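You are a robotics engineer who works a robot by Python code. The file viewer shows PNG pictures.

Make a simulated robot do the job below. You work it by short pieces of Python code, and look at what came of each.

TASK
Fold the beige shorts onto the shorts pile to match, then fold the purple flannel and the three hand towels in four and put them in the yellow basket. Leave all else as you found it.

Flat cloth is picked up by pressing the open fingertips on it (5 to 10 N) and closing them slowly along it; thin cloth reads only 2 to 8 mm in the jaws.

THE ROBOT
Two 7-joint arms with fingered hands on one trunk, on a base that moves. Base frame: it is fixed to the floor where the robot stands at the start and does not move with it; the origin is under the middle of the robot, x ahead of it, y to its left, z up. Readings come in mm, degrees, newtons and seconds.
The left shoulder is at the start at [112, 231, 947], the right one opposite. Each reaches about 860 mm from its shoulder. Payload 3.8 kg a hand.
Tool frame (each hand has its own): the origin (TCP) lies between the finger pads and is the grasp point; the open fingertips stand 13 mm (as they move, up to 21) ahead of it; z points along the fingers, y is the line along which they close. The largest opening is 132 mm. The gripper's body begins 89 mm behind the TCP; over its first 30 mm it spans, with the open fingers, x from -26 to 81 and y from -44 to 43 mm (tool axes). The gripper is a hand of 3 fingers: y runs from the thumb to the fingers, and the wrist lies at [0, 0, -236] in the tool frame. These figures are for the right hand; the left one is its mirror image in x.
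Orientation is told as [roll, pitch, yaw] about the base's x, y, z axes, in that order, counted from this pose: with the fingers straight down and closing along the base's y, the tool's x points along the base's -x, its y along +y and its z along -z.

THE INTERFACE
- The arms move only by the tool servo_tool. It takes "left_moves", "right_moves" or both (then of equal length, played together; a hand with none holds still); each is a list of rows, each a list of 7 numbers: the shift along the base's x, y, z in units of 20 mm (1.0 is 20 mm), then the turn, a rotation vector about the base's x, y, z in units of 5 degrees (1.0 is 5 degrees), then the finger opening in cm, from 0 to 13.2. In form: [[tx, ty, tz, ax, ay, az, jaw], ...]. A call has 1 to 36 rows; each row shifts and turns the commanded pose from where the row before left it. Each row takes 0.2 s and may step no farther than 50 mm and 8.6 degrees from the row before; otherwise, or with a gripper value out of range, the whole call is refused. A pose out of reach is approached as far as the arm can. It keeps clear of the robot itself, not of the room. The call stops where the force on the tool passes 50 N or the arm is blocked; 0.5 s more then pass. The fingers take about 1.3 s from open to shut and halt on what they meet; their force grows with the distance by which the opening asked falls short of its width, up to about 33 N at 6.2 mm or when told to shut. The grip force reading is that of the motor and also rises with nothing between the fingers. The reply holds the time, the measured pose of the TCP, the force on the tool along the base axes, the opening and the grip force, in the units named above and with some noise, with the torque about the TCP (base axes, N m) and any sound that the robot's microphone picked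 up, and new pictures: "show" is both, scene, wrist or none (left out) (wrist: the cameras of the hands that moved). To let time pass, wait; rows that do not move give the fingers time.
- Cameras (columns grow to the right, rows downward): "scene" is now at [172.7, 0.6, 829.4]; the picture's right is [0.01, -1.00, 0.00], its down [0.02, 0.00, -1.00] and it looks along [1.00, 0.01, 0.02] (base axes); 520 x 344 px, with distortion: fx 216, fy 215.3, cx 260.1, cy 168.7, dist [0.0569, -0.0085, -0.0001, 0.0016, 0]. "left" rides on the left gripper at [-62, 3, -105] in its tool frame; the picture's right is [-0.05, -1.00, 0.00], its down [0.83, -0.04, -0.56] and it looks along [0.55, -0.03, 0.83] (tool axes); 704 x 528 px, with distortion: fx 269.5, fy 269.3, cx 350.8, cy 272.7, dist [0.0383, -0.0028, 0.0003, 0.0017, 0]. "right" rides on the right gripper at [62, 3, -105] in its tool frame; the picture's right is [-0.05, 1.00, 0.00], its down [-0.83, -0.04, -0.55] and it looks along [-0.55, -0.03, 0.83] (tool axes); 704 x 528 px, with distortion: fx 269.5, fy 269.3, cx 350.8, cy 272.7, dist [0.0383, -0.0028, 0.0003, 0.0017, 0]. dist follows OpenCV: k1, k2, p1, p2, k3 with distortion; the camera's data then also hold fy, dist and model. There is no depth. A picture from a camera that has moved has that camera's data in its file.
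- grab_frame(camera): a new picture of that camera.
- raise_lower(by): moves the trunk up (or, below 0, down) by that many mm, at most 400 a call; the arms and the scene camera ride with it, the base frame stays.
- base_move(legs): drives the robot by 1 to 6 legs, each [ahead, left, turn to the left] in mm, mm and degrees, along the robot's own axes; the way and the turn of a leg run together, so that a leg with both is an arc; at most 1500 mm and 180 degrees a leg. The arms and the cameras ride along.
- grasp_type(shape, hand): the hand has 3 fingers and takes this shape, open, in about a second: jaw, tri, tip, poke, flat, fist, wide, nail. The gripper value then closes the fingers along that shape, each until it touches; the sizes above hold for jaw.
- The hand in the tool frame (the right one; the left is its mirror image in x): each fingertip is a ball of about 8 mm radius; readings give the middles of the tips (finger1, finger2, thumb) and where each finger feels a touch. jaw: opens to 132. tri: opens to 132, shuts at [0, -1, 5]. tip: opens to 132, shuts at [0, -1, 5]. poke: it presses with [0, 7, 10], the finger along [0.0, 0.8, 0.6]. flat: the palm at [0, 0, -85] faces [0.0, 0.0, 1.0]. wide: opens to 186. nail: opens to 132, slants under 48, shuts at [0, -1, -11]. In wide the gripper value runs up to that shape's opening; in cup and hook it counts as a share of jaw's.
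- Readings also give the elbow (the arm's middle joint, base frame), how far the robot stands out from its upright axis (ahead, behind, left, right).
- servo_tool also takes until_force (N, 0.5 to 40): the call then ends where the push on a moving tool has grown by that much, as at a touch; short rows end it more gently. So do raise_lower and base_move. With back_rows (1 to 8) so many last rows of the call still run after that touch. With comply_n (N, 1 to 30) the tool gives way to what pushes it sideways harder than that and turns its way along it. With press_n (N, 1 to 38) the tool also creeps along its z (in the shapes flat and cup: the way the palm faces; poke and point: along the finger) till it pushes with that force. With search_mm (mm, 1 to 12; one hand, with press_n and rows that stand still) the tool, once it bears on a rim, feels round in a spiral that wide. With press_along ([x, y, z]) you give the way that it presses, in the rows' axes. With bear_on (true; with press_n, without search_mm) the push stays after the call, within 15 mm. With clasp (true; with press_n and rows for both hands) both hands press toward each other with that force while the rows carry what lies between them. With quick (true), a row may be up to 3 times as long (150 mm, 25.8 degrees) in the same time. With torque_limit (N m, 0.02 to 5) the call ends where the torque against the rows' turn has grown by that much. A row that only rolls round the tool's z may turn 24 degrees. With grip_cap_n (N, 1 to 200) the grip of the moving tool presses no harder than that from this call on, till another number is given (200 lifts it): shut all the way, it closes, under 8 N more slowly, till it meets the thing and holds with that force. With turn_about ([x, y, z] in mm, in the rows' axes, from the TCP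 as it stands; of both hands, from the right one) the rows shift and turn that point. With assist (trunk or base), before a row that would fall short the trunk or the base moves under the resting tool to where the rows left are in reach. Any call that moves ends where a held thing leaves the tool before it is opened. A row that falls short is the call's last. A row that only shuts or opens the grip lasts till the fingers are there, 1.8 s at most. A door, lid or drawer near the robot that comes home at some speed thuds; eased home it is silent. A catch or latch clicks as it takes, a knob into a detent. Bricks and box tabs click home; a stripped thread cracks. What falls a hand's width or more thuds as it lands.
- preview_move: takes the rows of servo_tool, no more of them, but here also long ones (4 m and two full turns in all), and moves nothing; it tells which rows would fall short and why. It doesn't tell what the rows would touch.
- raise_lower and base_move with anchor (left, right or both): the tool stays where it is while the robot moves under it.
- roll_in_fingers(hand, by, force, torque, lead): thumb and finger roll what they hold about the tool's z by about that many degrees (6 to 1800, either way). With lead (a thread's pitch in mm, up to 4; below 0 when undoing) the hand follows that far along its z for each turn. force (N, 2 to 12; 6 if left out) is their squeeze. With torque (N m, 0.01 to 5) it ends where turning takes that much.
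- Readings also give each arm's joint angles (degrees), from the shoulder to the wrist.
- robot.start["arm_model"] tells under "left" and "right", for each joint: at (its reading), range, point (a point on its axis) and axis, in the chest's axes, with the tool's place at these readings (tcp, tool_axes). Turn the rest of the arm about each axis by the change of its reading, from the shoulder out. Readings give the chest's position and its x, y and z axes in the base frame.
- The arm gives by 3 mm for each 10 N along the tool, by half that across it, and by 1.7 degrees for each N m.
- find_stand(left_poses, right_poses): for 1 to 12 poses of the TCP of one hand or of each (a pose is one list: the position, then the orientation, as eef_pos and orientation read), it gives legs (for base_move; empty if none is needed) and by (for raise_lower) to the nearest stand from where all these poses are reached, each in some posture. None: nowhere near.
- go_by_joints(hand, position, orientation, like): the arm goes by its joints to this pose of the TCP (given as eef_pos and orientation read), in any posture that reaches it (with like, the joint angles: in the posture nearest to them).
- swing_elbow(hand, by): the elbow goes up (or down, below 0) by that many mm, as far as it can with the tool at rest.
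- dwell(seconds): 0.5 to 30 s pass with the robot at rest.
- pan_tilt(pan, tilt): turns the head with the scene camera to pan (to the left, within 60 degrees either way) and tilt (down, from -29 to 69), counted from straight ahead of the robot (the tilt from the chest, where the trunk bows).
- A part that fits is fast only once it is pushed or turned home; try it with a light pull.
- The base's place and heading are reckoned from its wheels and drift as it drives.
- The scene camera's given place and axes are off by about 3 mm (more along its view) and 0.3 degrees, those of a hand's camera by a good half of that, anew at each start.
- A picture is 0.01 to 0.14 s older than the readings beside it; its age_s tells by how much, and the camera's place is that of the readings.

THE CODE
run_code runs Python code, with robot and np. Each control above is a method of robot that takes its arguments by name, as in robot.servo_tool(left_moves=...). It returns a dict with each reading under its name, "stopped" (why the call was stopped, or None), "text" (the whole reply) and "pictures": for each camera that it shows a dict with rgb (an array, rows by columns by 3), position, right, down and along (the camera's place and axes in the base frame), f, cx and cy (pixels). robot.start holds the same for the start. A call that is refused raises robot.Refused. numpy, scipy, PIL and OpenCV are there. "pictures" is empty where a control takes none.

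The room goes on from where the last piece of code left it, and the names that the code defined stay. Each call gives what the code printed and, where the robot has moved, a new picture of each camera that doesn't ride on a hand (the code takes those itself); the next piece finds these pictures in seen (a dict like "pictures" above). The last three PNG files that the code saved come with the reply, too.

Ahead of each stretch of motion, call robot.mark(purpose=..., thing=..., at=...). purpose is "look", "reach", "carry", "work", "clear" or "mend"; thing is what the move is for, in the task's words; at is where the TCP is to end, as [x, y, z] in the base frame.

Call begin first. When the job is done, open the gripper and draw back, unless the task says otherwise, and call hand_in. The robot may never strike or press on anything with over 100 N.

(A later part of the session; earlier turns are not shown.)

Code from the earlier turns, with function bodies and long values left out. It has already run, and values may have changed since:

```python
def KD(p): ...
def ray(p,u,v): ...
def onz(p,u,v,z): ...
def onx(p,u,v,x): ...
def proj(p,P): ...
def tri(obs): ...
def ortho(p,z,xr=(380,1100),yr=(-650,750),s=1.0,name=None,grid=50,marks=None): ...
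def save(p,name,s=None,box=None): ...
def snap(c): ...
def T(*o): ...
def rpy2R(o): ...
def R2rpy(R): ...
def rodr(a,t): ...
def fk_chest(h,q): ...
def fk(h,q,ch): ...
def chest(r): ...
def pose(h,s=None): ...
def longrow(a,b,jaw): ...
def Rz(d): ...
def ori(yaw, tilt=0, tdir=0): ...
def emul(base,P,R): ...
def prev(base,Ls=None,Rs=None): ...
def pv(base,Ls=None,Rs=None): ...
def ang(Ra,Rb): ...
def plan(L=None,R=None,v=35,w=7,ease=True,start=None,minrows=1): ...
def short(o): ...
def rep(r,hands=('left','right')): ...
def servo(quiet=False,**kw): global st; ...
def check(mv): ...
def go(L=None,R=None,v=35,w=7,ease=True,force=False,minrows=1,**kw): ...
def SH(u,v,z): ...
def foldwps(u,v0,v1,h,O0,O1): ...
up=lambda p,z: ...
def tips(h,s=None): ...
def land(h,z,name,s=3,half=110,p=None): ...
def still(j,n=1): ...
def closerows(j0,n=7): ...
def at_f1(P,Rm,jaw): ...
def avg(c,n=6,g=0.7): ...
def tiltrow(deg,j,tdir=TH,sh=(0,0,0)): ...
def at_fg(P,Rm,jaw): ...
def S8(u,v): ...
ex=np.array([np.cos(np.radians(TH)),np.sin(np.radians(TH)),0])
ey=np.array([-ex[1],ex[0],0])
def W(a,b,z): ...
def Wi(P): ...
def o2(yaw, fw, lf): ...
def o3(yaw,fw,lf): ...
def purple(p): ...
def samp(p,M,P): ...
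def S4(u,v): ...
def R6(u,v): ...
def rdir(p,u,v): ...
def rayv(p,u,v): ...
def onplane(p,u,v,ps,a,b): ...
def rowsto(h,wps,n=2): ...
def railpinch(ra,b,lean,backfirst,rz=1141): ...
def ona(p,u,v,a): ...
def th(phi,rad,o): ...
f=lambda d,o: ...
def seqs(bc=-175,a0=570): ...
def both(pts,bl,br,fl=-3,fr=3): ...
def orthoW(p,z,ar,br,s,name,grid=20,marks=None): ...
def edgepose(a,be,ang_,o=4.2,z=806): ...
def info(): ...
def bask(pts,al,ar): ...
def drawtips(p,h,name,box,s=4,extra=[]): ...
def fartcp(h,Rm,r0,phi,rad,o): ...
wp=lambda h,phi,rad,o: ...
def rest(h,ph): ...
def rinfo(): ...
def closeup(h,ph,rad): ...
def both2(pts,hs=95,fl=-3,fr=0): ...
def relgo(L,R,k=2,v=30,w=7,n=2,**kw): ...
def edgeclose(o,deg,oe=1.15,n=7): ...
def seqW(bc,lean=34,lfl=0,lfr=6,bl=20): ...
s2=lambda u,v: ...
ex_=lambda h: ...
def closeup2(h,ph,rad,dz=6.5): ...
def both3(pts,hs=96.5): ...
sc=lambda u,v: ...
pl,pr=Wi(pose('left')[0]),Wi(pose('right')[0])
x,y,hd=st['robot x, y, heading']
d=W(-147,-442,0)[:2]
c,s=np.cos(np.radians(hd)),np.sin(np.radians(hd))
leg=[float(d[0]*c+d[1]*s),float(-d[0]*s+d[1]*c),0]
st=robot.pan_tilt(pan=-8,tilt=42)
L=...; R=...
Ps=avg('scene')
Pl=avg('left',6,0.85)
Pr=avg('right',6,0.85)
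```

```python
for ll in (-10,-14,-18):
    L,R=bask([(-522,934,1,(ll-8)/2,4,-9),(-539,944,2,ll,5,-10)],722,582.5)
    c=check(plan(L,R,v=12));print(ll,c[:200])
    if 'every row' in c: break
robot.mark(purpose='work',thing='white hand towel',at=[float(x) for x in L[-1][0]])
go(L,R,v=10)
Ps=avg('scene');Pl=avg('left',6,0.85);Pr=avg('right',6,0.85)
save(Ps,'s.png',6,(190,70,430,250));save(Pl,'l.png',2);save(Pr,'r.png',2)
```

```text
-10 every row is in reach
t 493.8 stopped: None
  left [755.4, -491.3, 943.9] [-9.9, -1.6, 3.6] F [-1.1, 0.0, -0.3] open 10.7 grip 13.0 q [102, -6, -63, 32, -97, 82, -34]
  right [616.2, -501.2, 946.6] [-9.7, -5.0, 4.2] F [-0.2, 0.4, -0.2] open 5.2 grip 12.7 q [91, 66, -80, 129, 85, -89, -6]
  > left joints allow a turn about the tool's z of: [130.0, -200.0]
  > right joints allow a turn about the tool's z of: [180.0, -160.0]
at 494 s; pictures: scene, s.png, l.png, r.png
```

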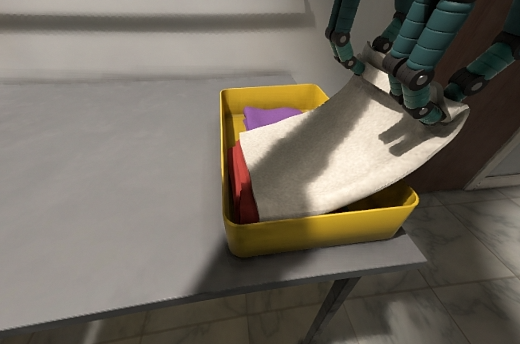

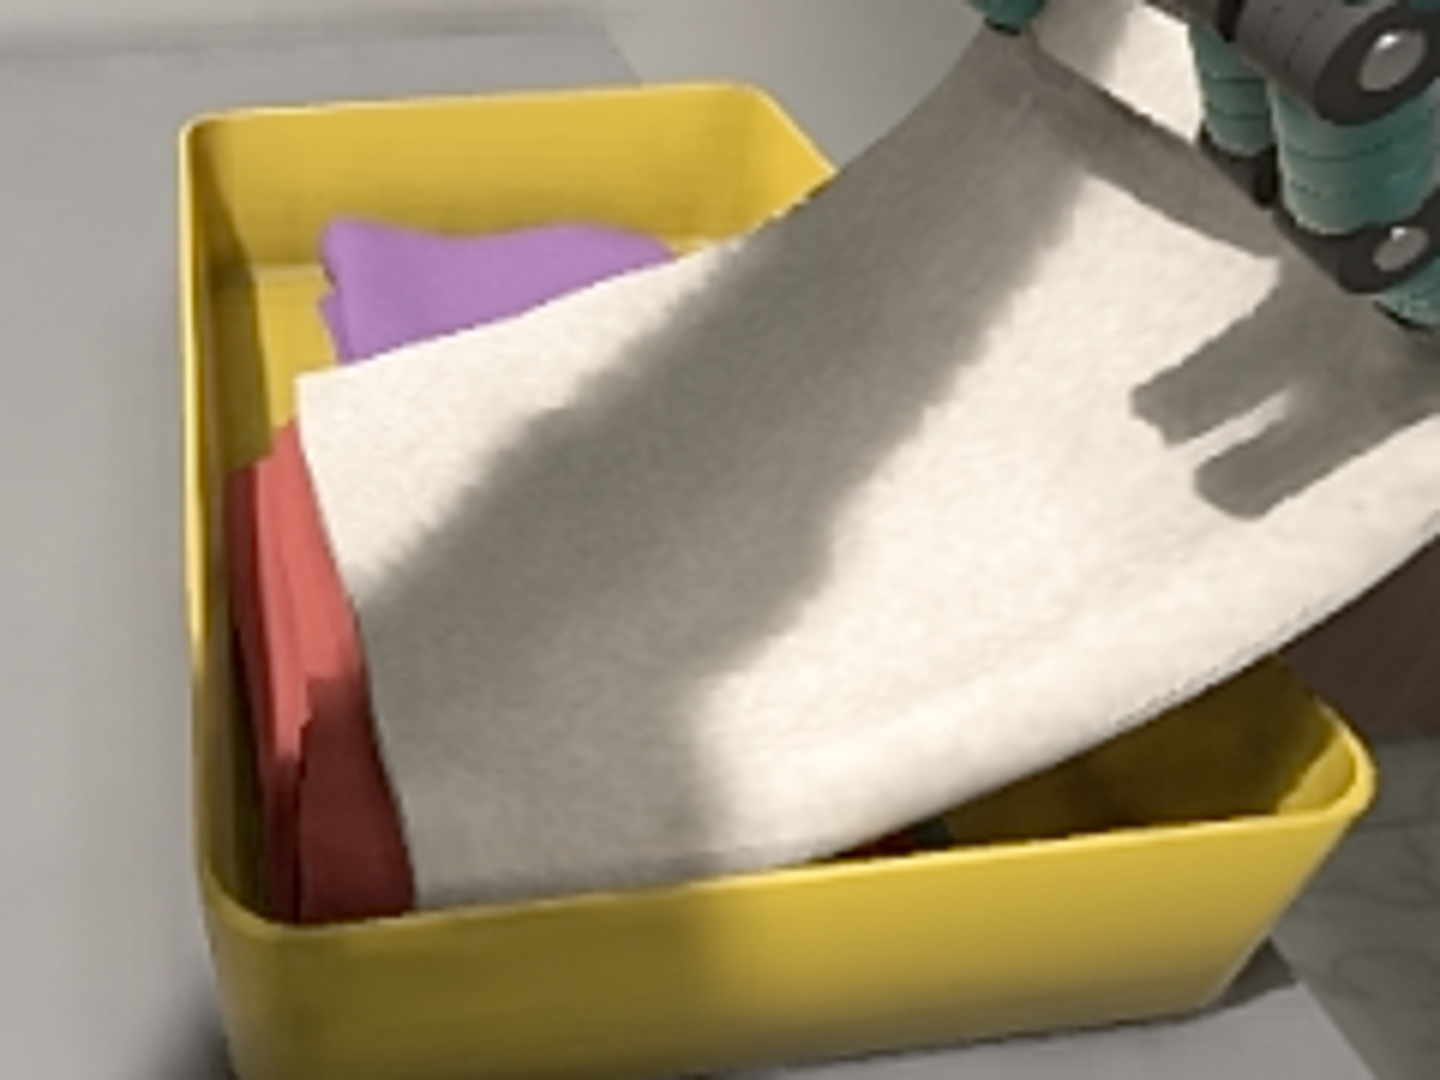

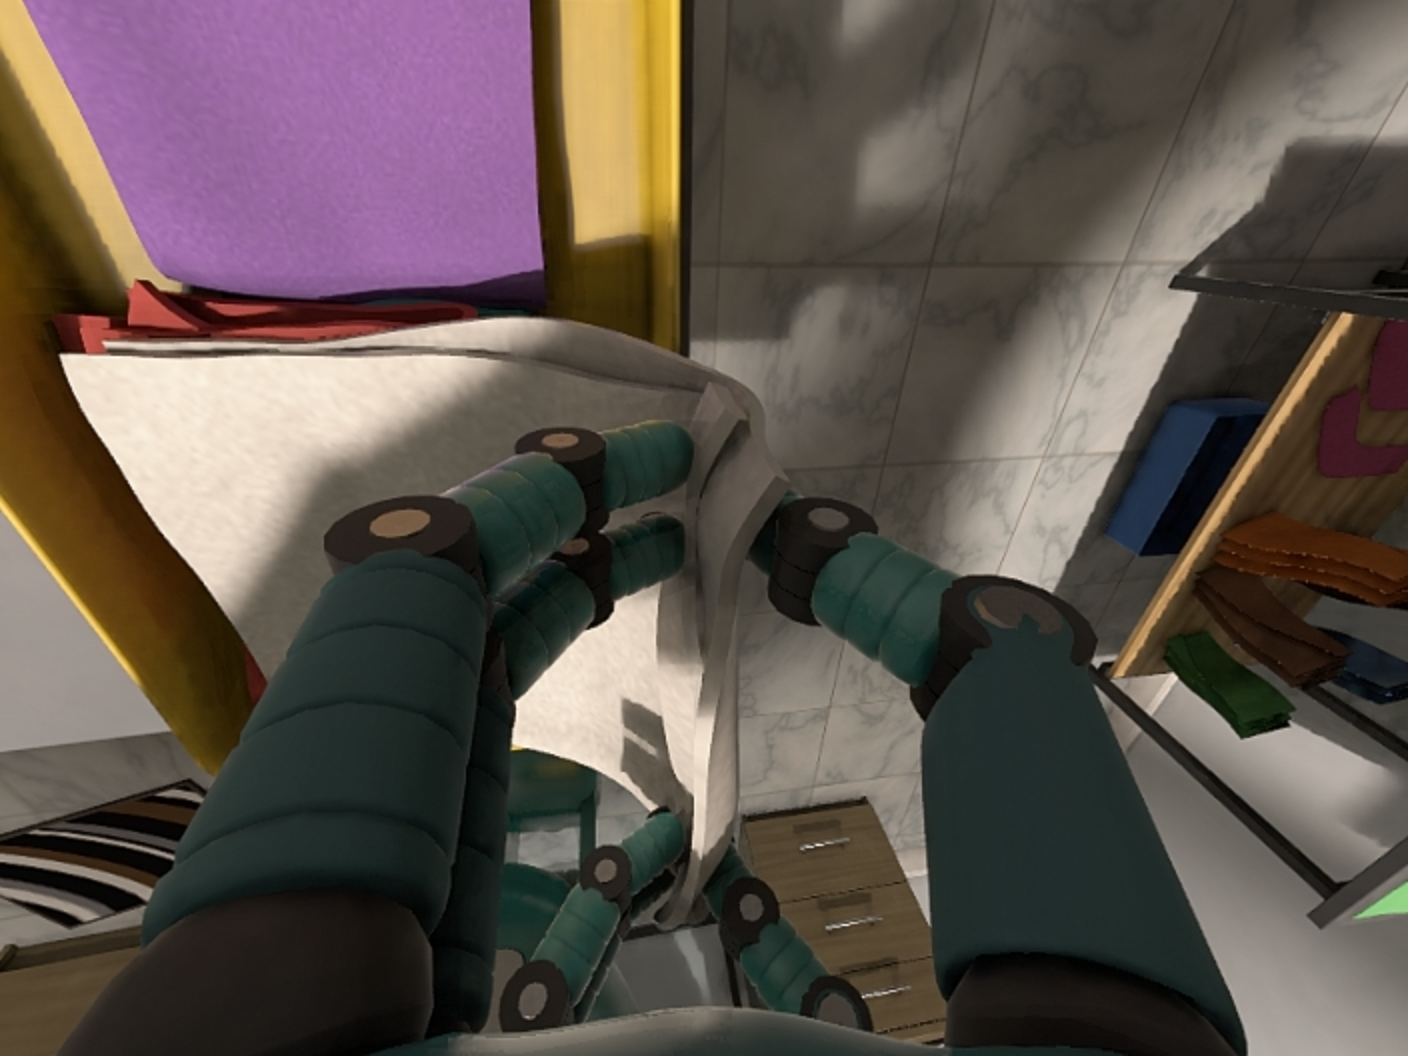

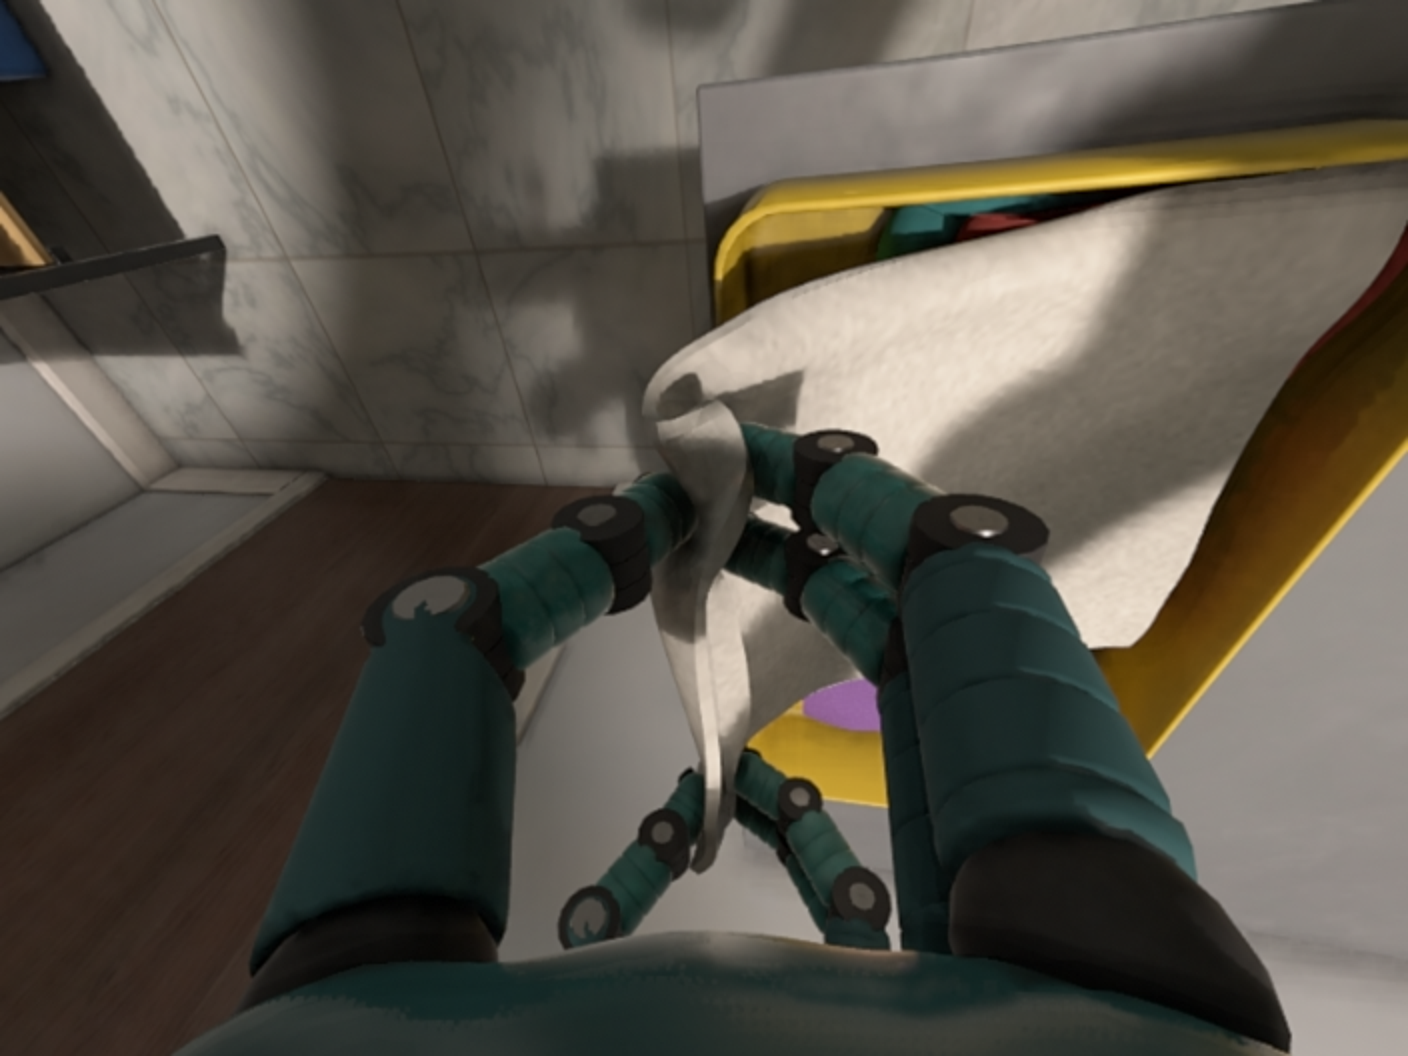

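```python
sc=lambda u,v:(190+u/6,70+v/6)
X,e=tri([(Ps,*sc(297,378)),(Pl,(61-7)/2,354/2),(Pr,1135/2,647/2)]);print('inner far corner',Wi(X),e)
for z in (822,828,834): print(z,'outer far',Wi(onz(Pl,(105-7)/2,343/2,z)),'near edge scene',Wi(onz(Ps,*sc(413,900),z)),'near edge R',Wi(onz(Pr,1400/2,235/2,z)),'mid',Wi(onz(Ps,*sc(365,640),z)),Wi(onz(Pr,1280/2,385/2,z)))
print('red edges',Wi(onz(Ps,*sc(300,900),822)),Wi(onz(Ps,*sc(258,500),820)),Wi(onz(Ps,*sc(230,490),808)))
orthoW(Pl,830,(500,800),(-560,-300),3.6,'l.png');orthoW(Ps,830,(500,800),(-560,-300),3.6,'s.png');save(Pr,'r.png',7,(290,170,460,340))
```

```text
inner far corner [ 728.4 -355.9  837.4] [1.5 5.5 1.8]
822 outer far [ 729.7 -355.4  822. ] near edge scene [ 557.4 -371.1  822. ] near edge R [ 558. -348.  822.] mid [ 632.8 -368.6  822. ] [ 603.7 -352.9  822. ]
828 outer far [ 731.1 -359.7  828. ] near edge scene [ 553.3 -370.7  828. ] near edge R [ 556.8 -352.6  828. ] mid [ 626.6 -368.2  828. ] [ 601.2 -357.3  828. ]
834 outer far [ 732.4 -364.1  834. ] near edge scene [ 549.2 -370.2  834. ] near edge R [ 555.5 -357.2  834. ] mid [ 620.4 -367.8  834. ] [ 598.7 -361.8  834. ]
red edges [ 560.2 -348.8  822. ] [ 694.  -344.6  820. ] [ 715.4 -336.1  808. ]
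at 494 s; pictures: l.png, s.png, r.png
```

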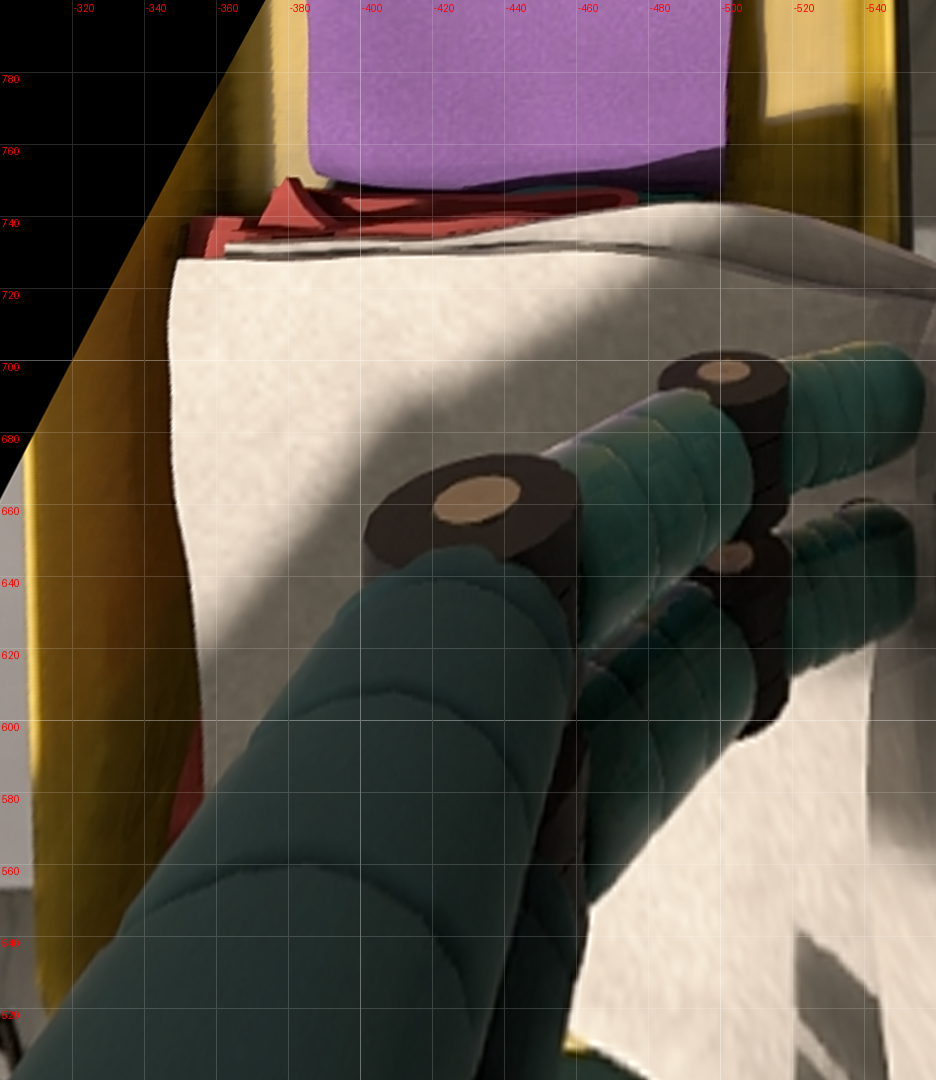

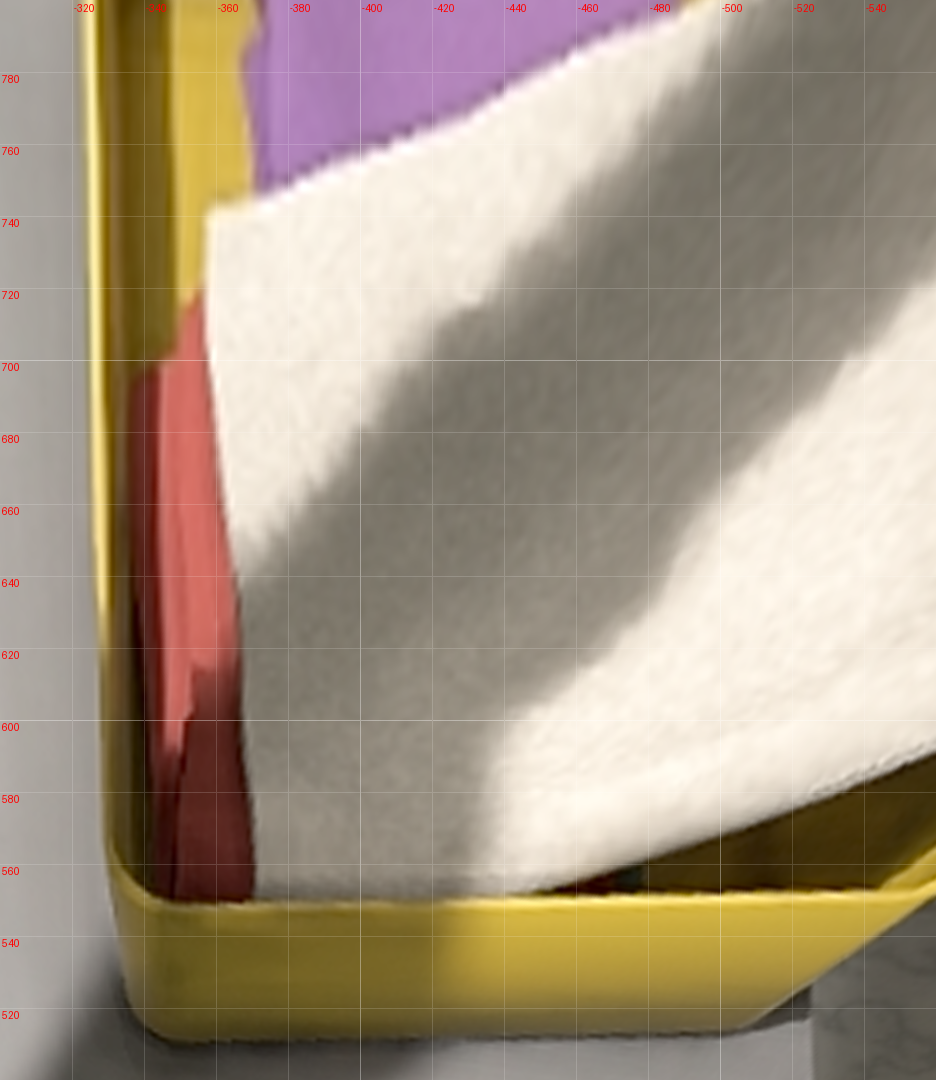

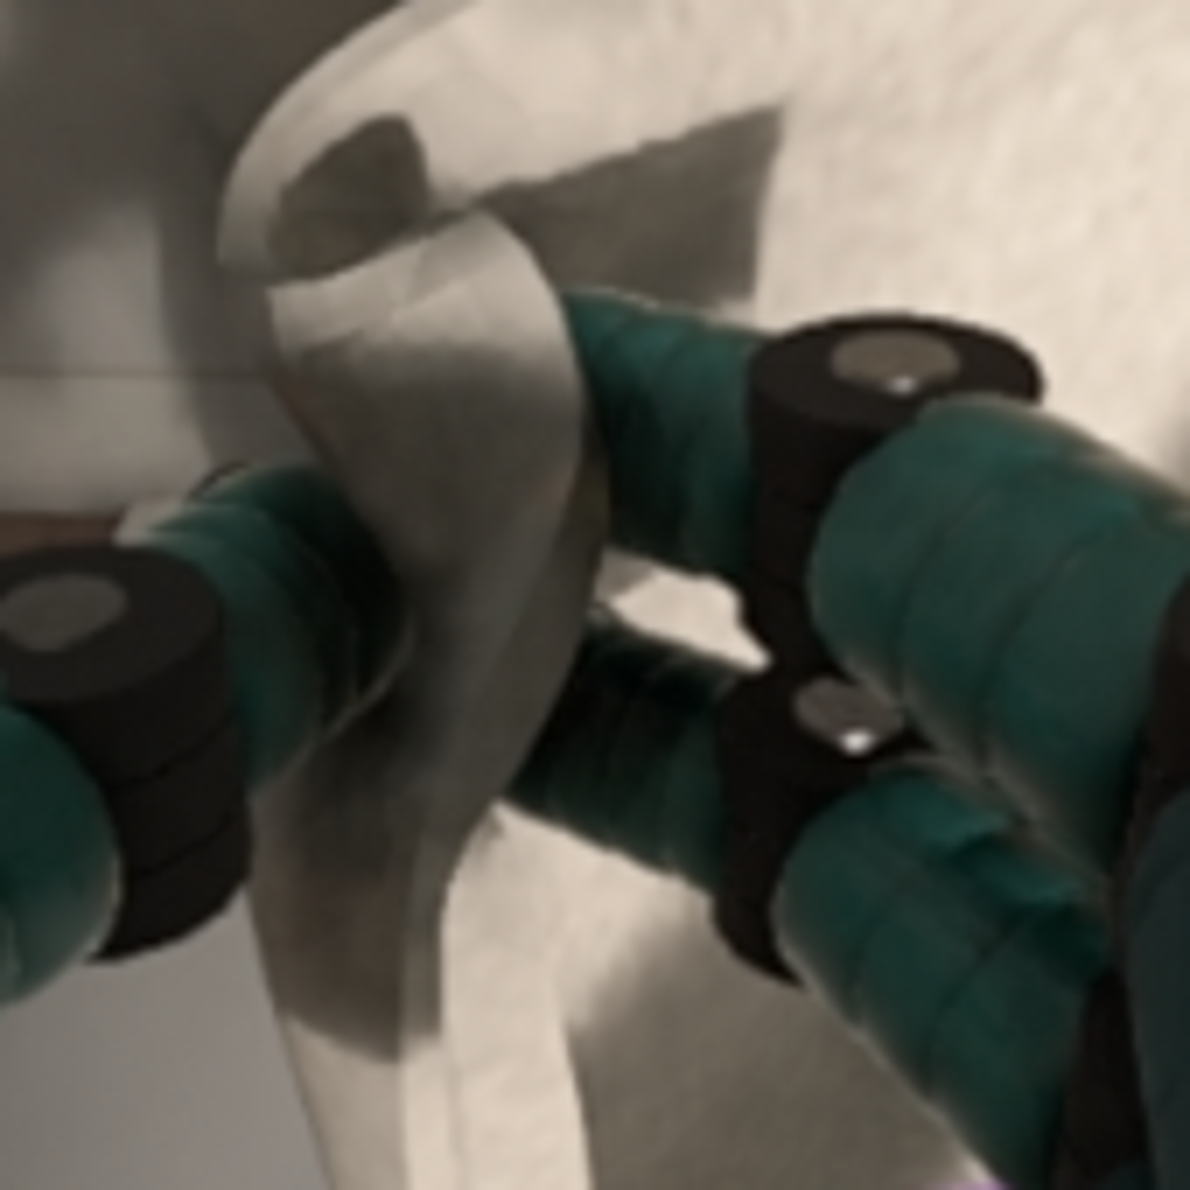

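```python
pts=[(-500,945,0,-8,4,-8),(-465,940,0,-5,3,-5),(-425,916,0,0,3,0),(-393,884,0,6,2,6),(-377,867,0,9,2,9)]
L,R=bask(pts,717,578)
for i,db in enumerate((2,4,7,10,12)): R[i]=(R[i][0]-db*ey,R[i][1],0)
L[0]=(L[0][0]+3*ex,L[0][1],0);R[0]=(R[0][0]+3*ex,R[0][1],0)
robot.mark(purpose='work',thing='white hand towel',at=[float(x) for x in L[-1][0]])
go(L,R,v=16)
Ps=avg('scene');Pl=avg('left',6,0.85);Pr=avg('right',6,0.85)
save(Ps,'s.png',6,(190,70,430,250));save(Pl,'l.png',2);save(Pr,'r.png',2)
```

```text
t 497.1 stopped: None
  left [738.9, -329.7, 867.4] [9.0, -0.4, 3.9] F [-1.6, -0.2, -0.4] open 10.8 grip 13.2 q [90, 12, -74, 59, -103, 93, -26]
  right [602.1, -350.6, 865.0] [8.6, -2.1, 3.4] F [-0.1, 0.7, -0.3] open 4.8 grip 12.9 q [82, 47, -80, 119, 76, -73, 1]
  > left joints allow a turn about the tool's z of: [140.0, -200.0]
  > right joints allow a turn about the tool's z of: [190.0, -170.0]
at 497 s; pictures: scene, s.png, l.png, r.png
```

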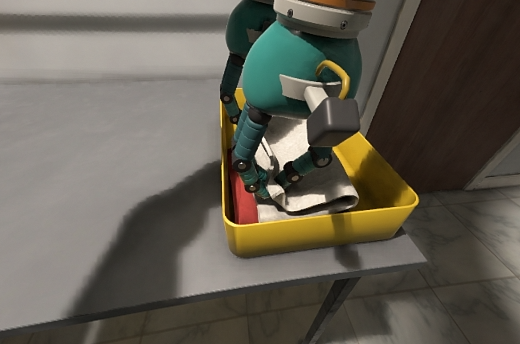

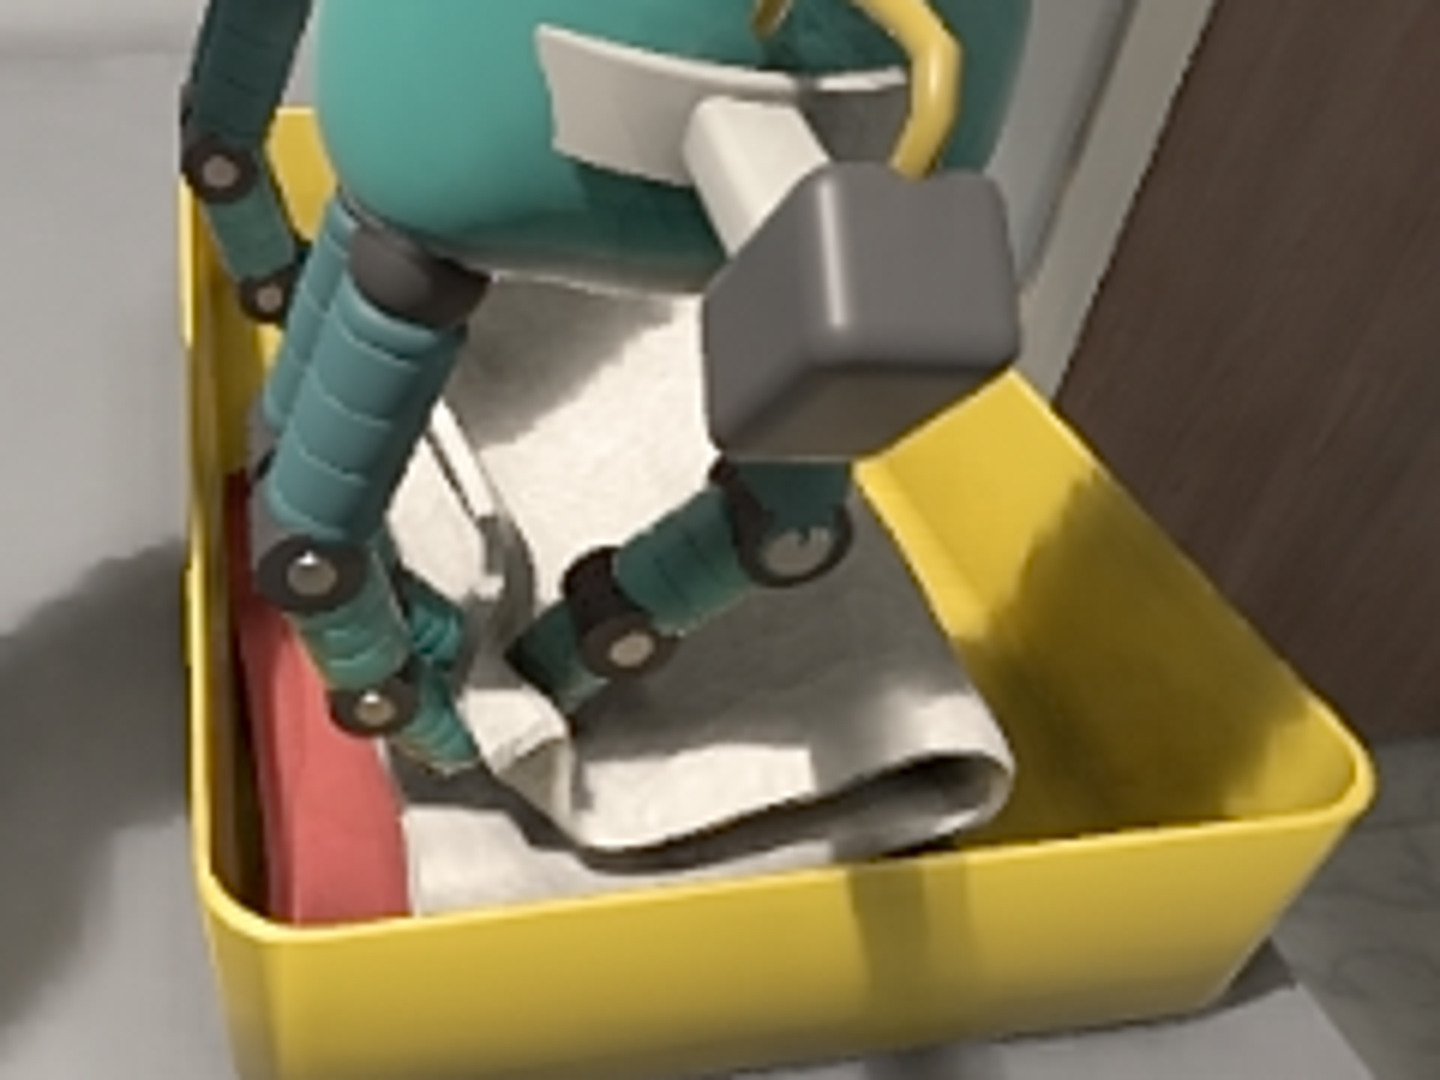

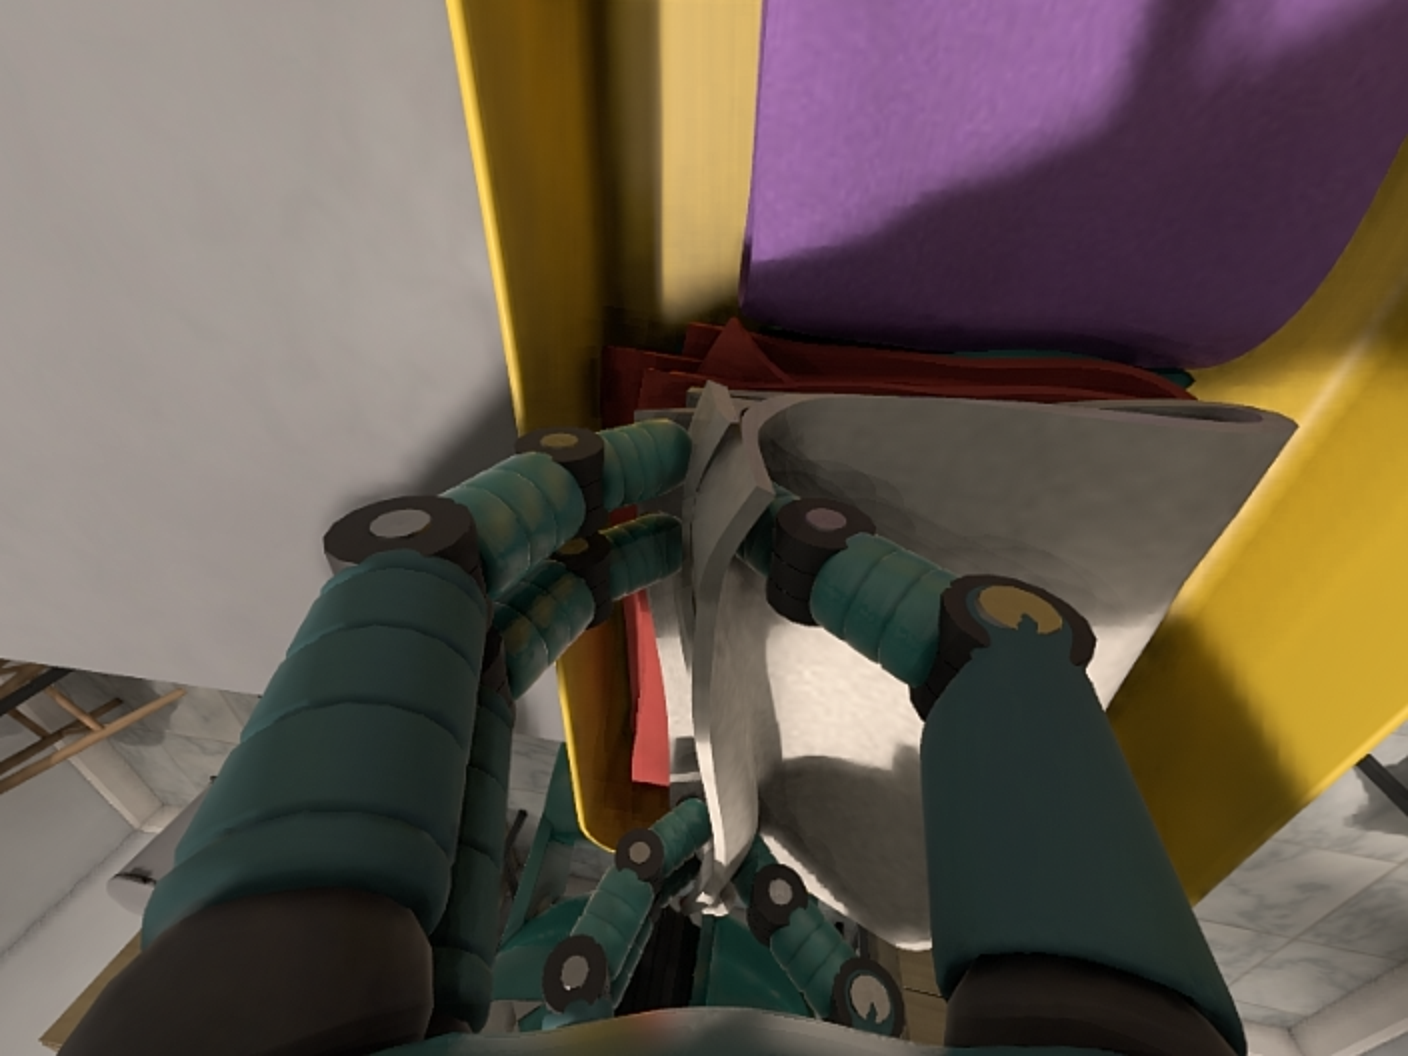

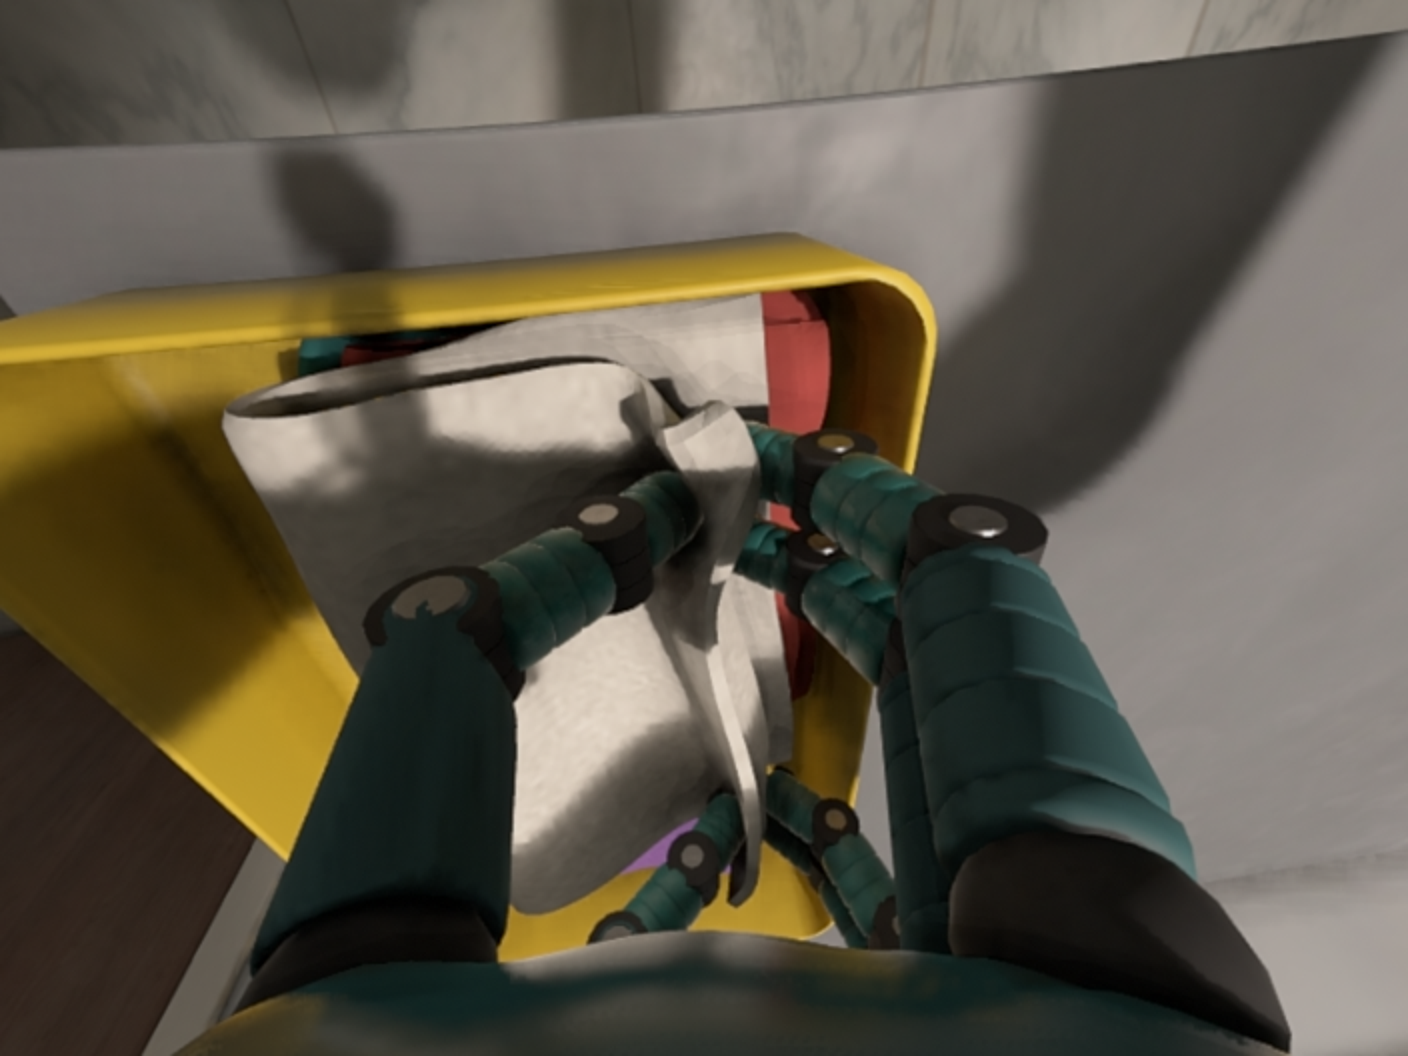

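```python
Ro=o2(0,0,9);Rr_=o2(0,2,9)
L=[(W(717,-376,872),Ro,2.9),(W(717,-364,889),Ro,3.8),(W(718,-360,930),o2(0,3,2),4.4),(W(745,-372,1000),o2(0,10,-8),5)]
R=[(W(578,-389,871),Rr_,2.9),(W(578,-381,888),Rr_,3.8),(W(578,-380,930),o2(0,6,5),4.4),(W(580,-440,1000),o2(0,18,2),5)]
robot.mark(purpose='clear',thing='white hand towel',at=[float(x) for x in L[-1][0]])
relgo(L,R,v=26)
Ps=avg('scene');Pl=avg('left',6,0.85);Pr=avg('right',6,0.85)
save(Ps,'s.png',6,(190,70,430,270));orthoW(Pl,848,(500,800),(-560,-300),3.6,'l.png');orthoW(Pr,848,(500,800),(-560,-300),3.6,'r.png')
```

```text
t 500.0 stopped: None
  left [769.1, -323.2, 999.8] [-8.2, -9.7, 4.4] F [0.2, 0.3, -0.1] open 49.3 grip 0.1 q [94, 28, -62, 79, -100, 88, -23]
  right [605.5, -399.5, 1001.0] [2.3, -17.9, 3.3] F [-0.7, -0.9, 0.5] open 48.9 grip 0.0 q [97, 58, -73, 136, 80, -86, 11]
  > left joints allow a turn about the tool's z of: [150.0, -200.0]
  > right joints allow a turn about the tool's z of: [170.0, -180.0]
at 500 s; pictures: scene, s.png, l.png, r.png
```

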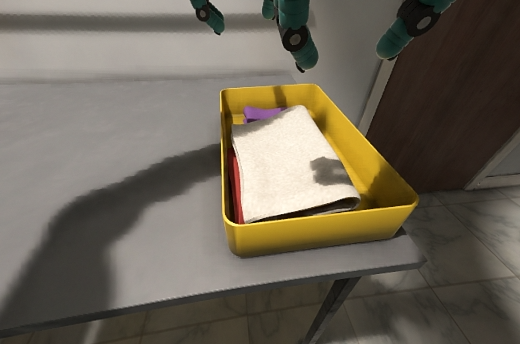

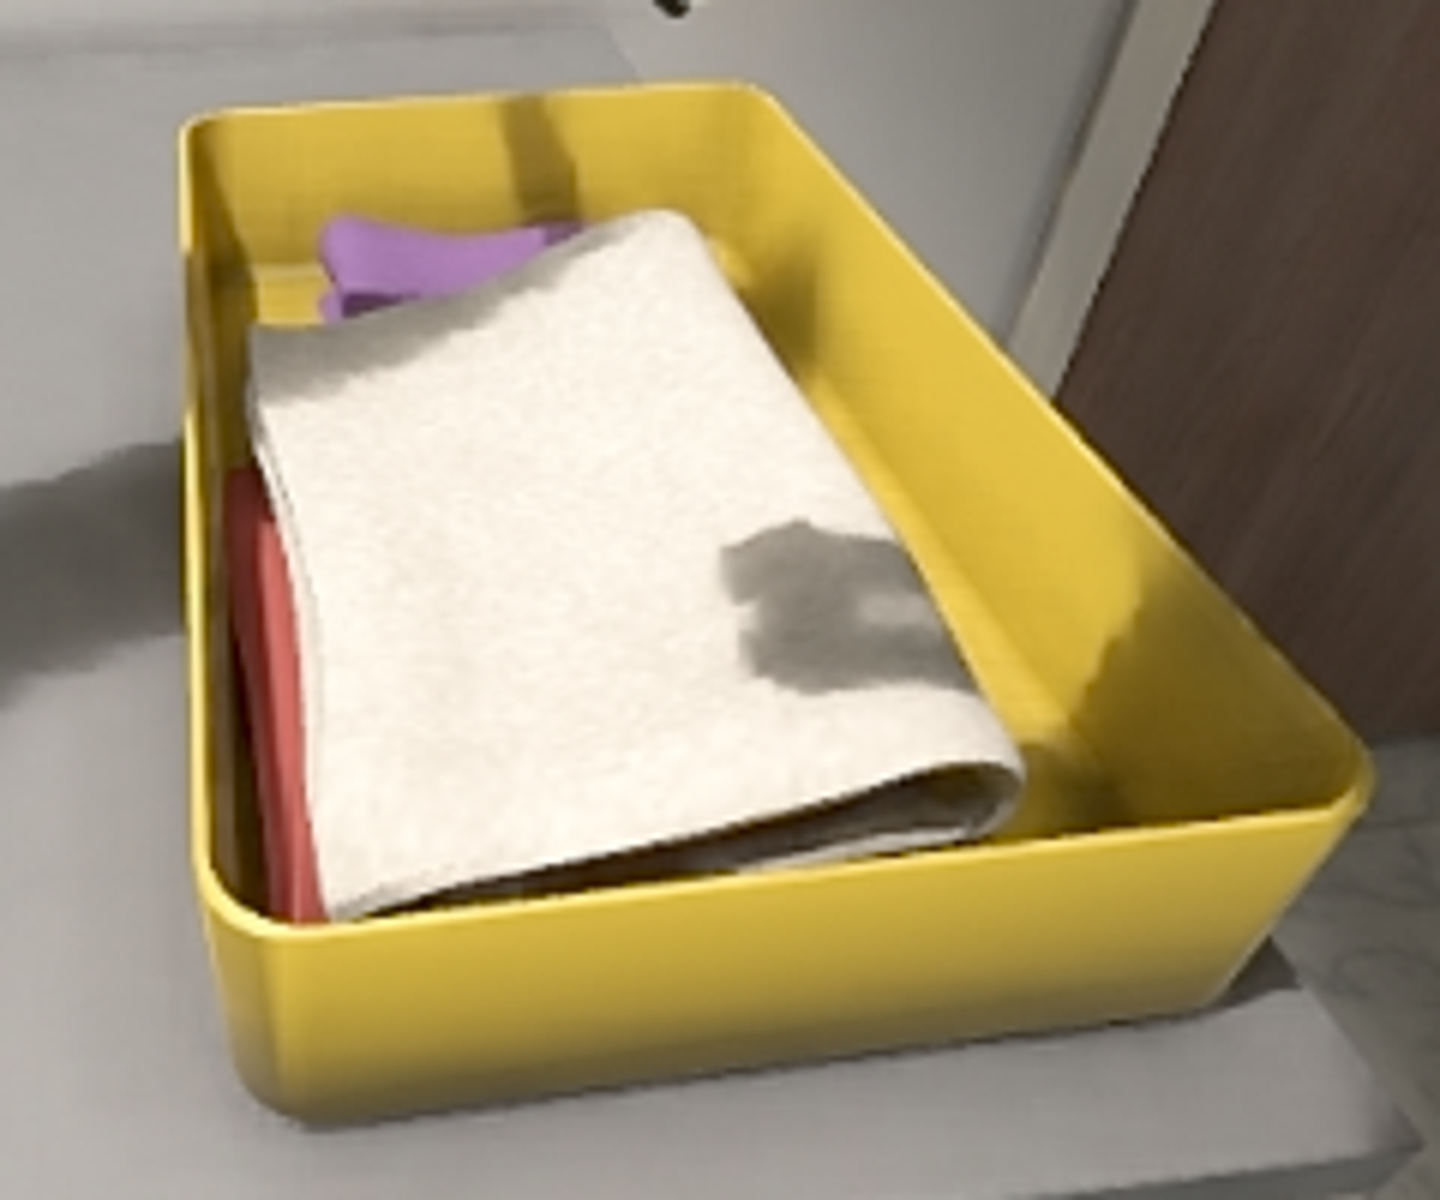

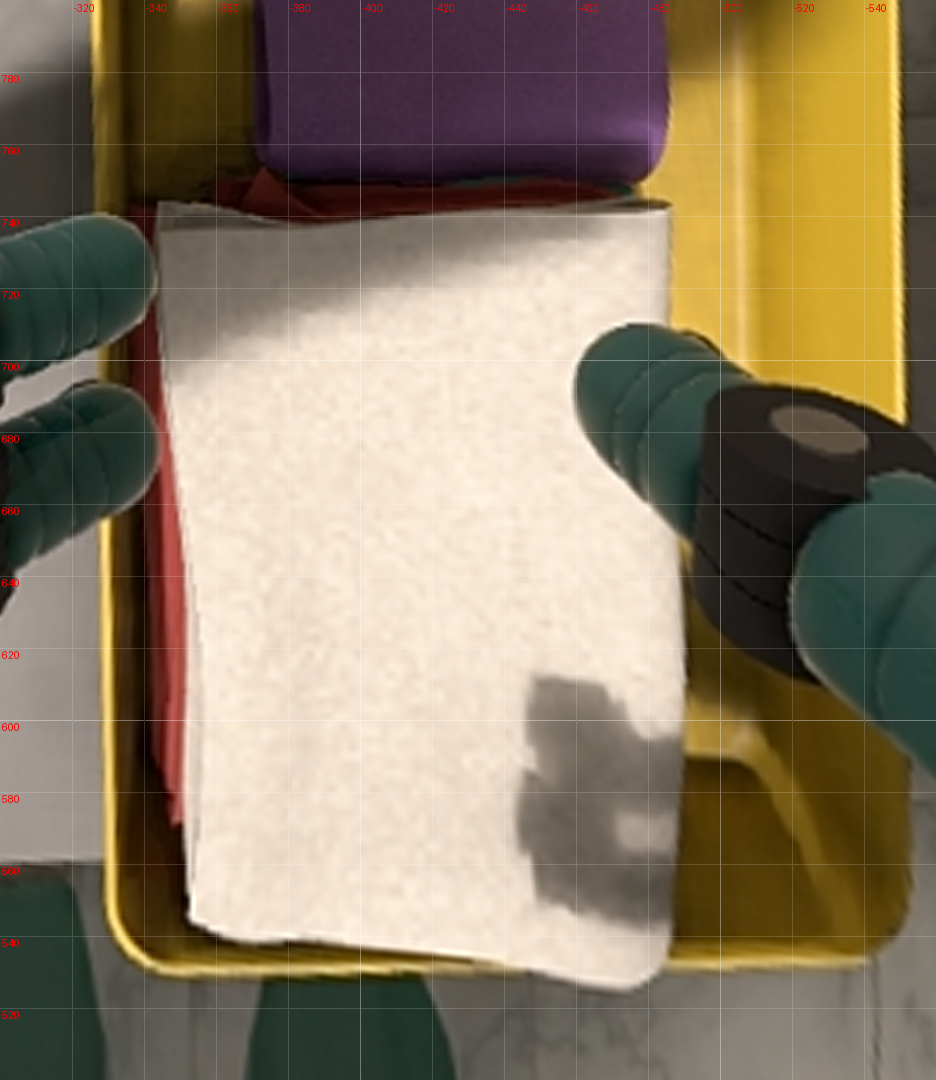

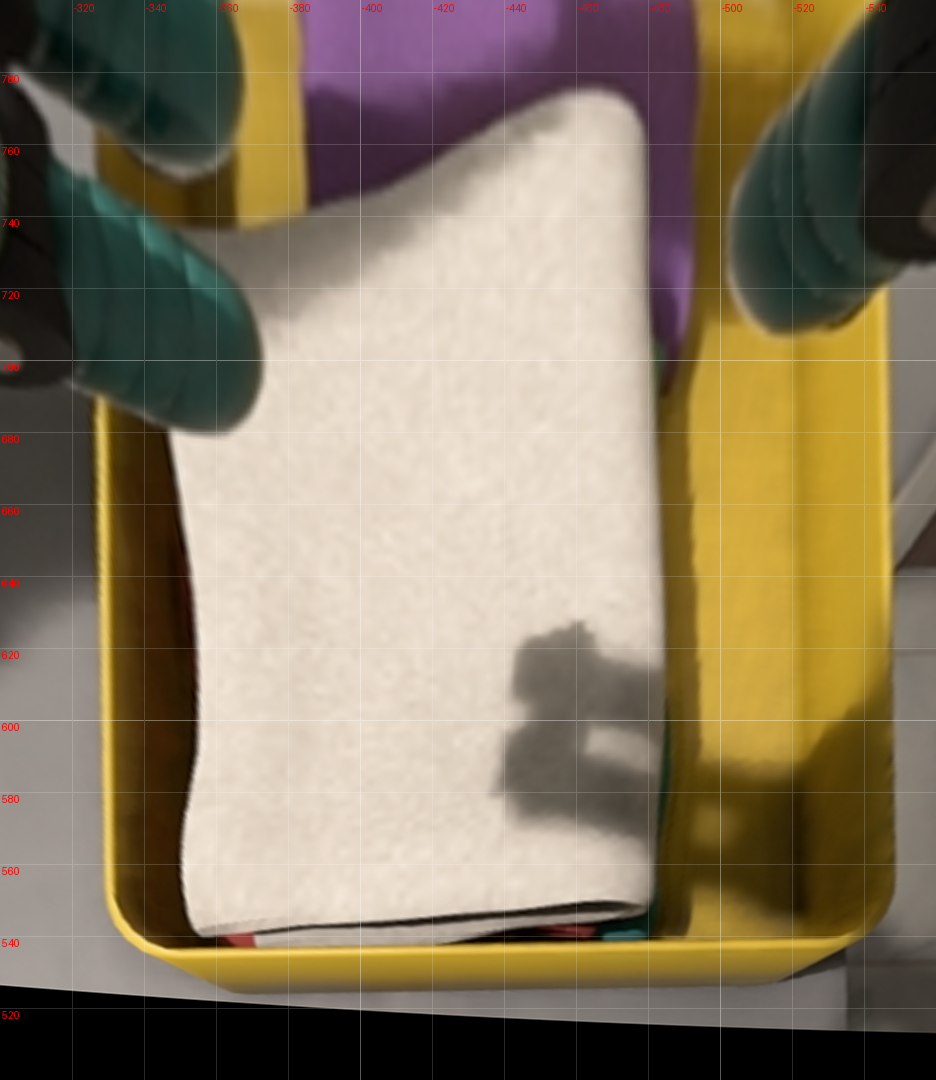

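```python
robot.mark(purpose='clear',thing='yellow basket',at=[float(x) for x in pose('left')[0]-150*ex])
st=robot.base_move(legs=[[-150,0,0]]);rep(st)
st=robot.pan_tilt(pan=22,tilt=25)
Ps=avg('scene');Pl=avg('left',6,0.8);Pr=avg('right',6,0.8)
save(Ps,'s.png',2.8);save(Pl,'l.png',2);save(Pr,'r.png',2)
```

```text
t 501.9 stopped: None
  left [621.1, -332.9, 997.7] [-8.2, -9.6, 4.6] F [0.2, 0.3, -0.2] open 49.3 grip 0.0 q [94, 28, -62, 79, -100, 88, -23]
  right [459.2, -412.3, 1000.6] [2.3, -17.8, 3.5] F [0.8, 0.2, -0.3] open 48.9 grip 0.0 q [97, 58, -73, 136, 80, -86, 11]
at 503 s; pictures: scene, s.png, l.png, r.png
```

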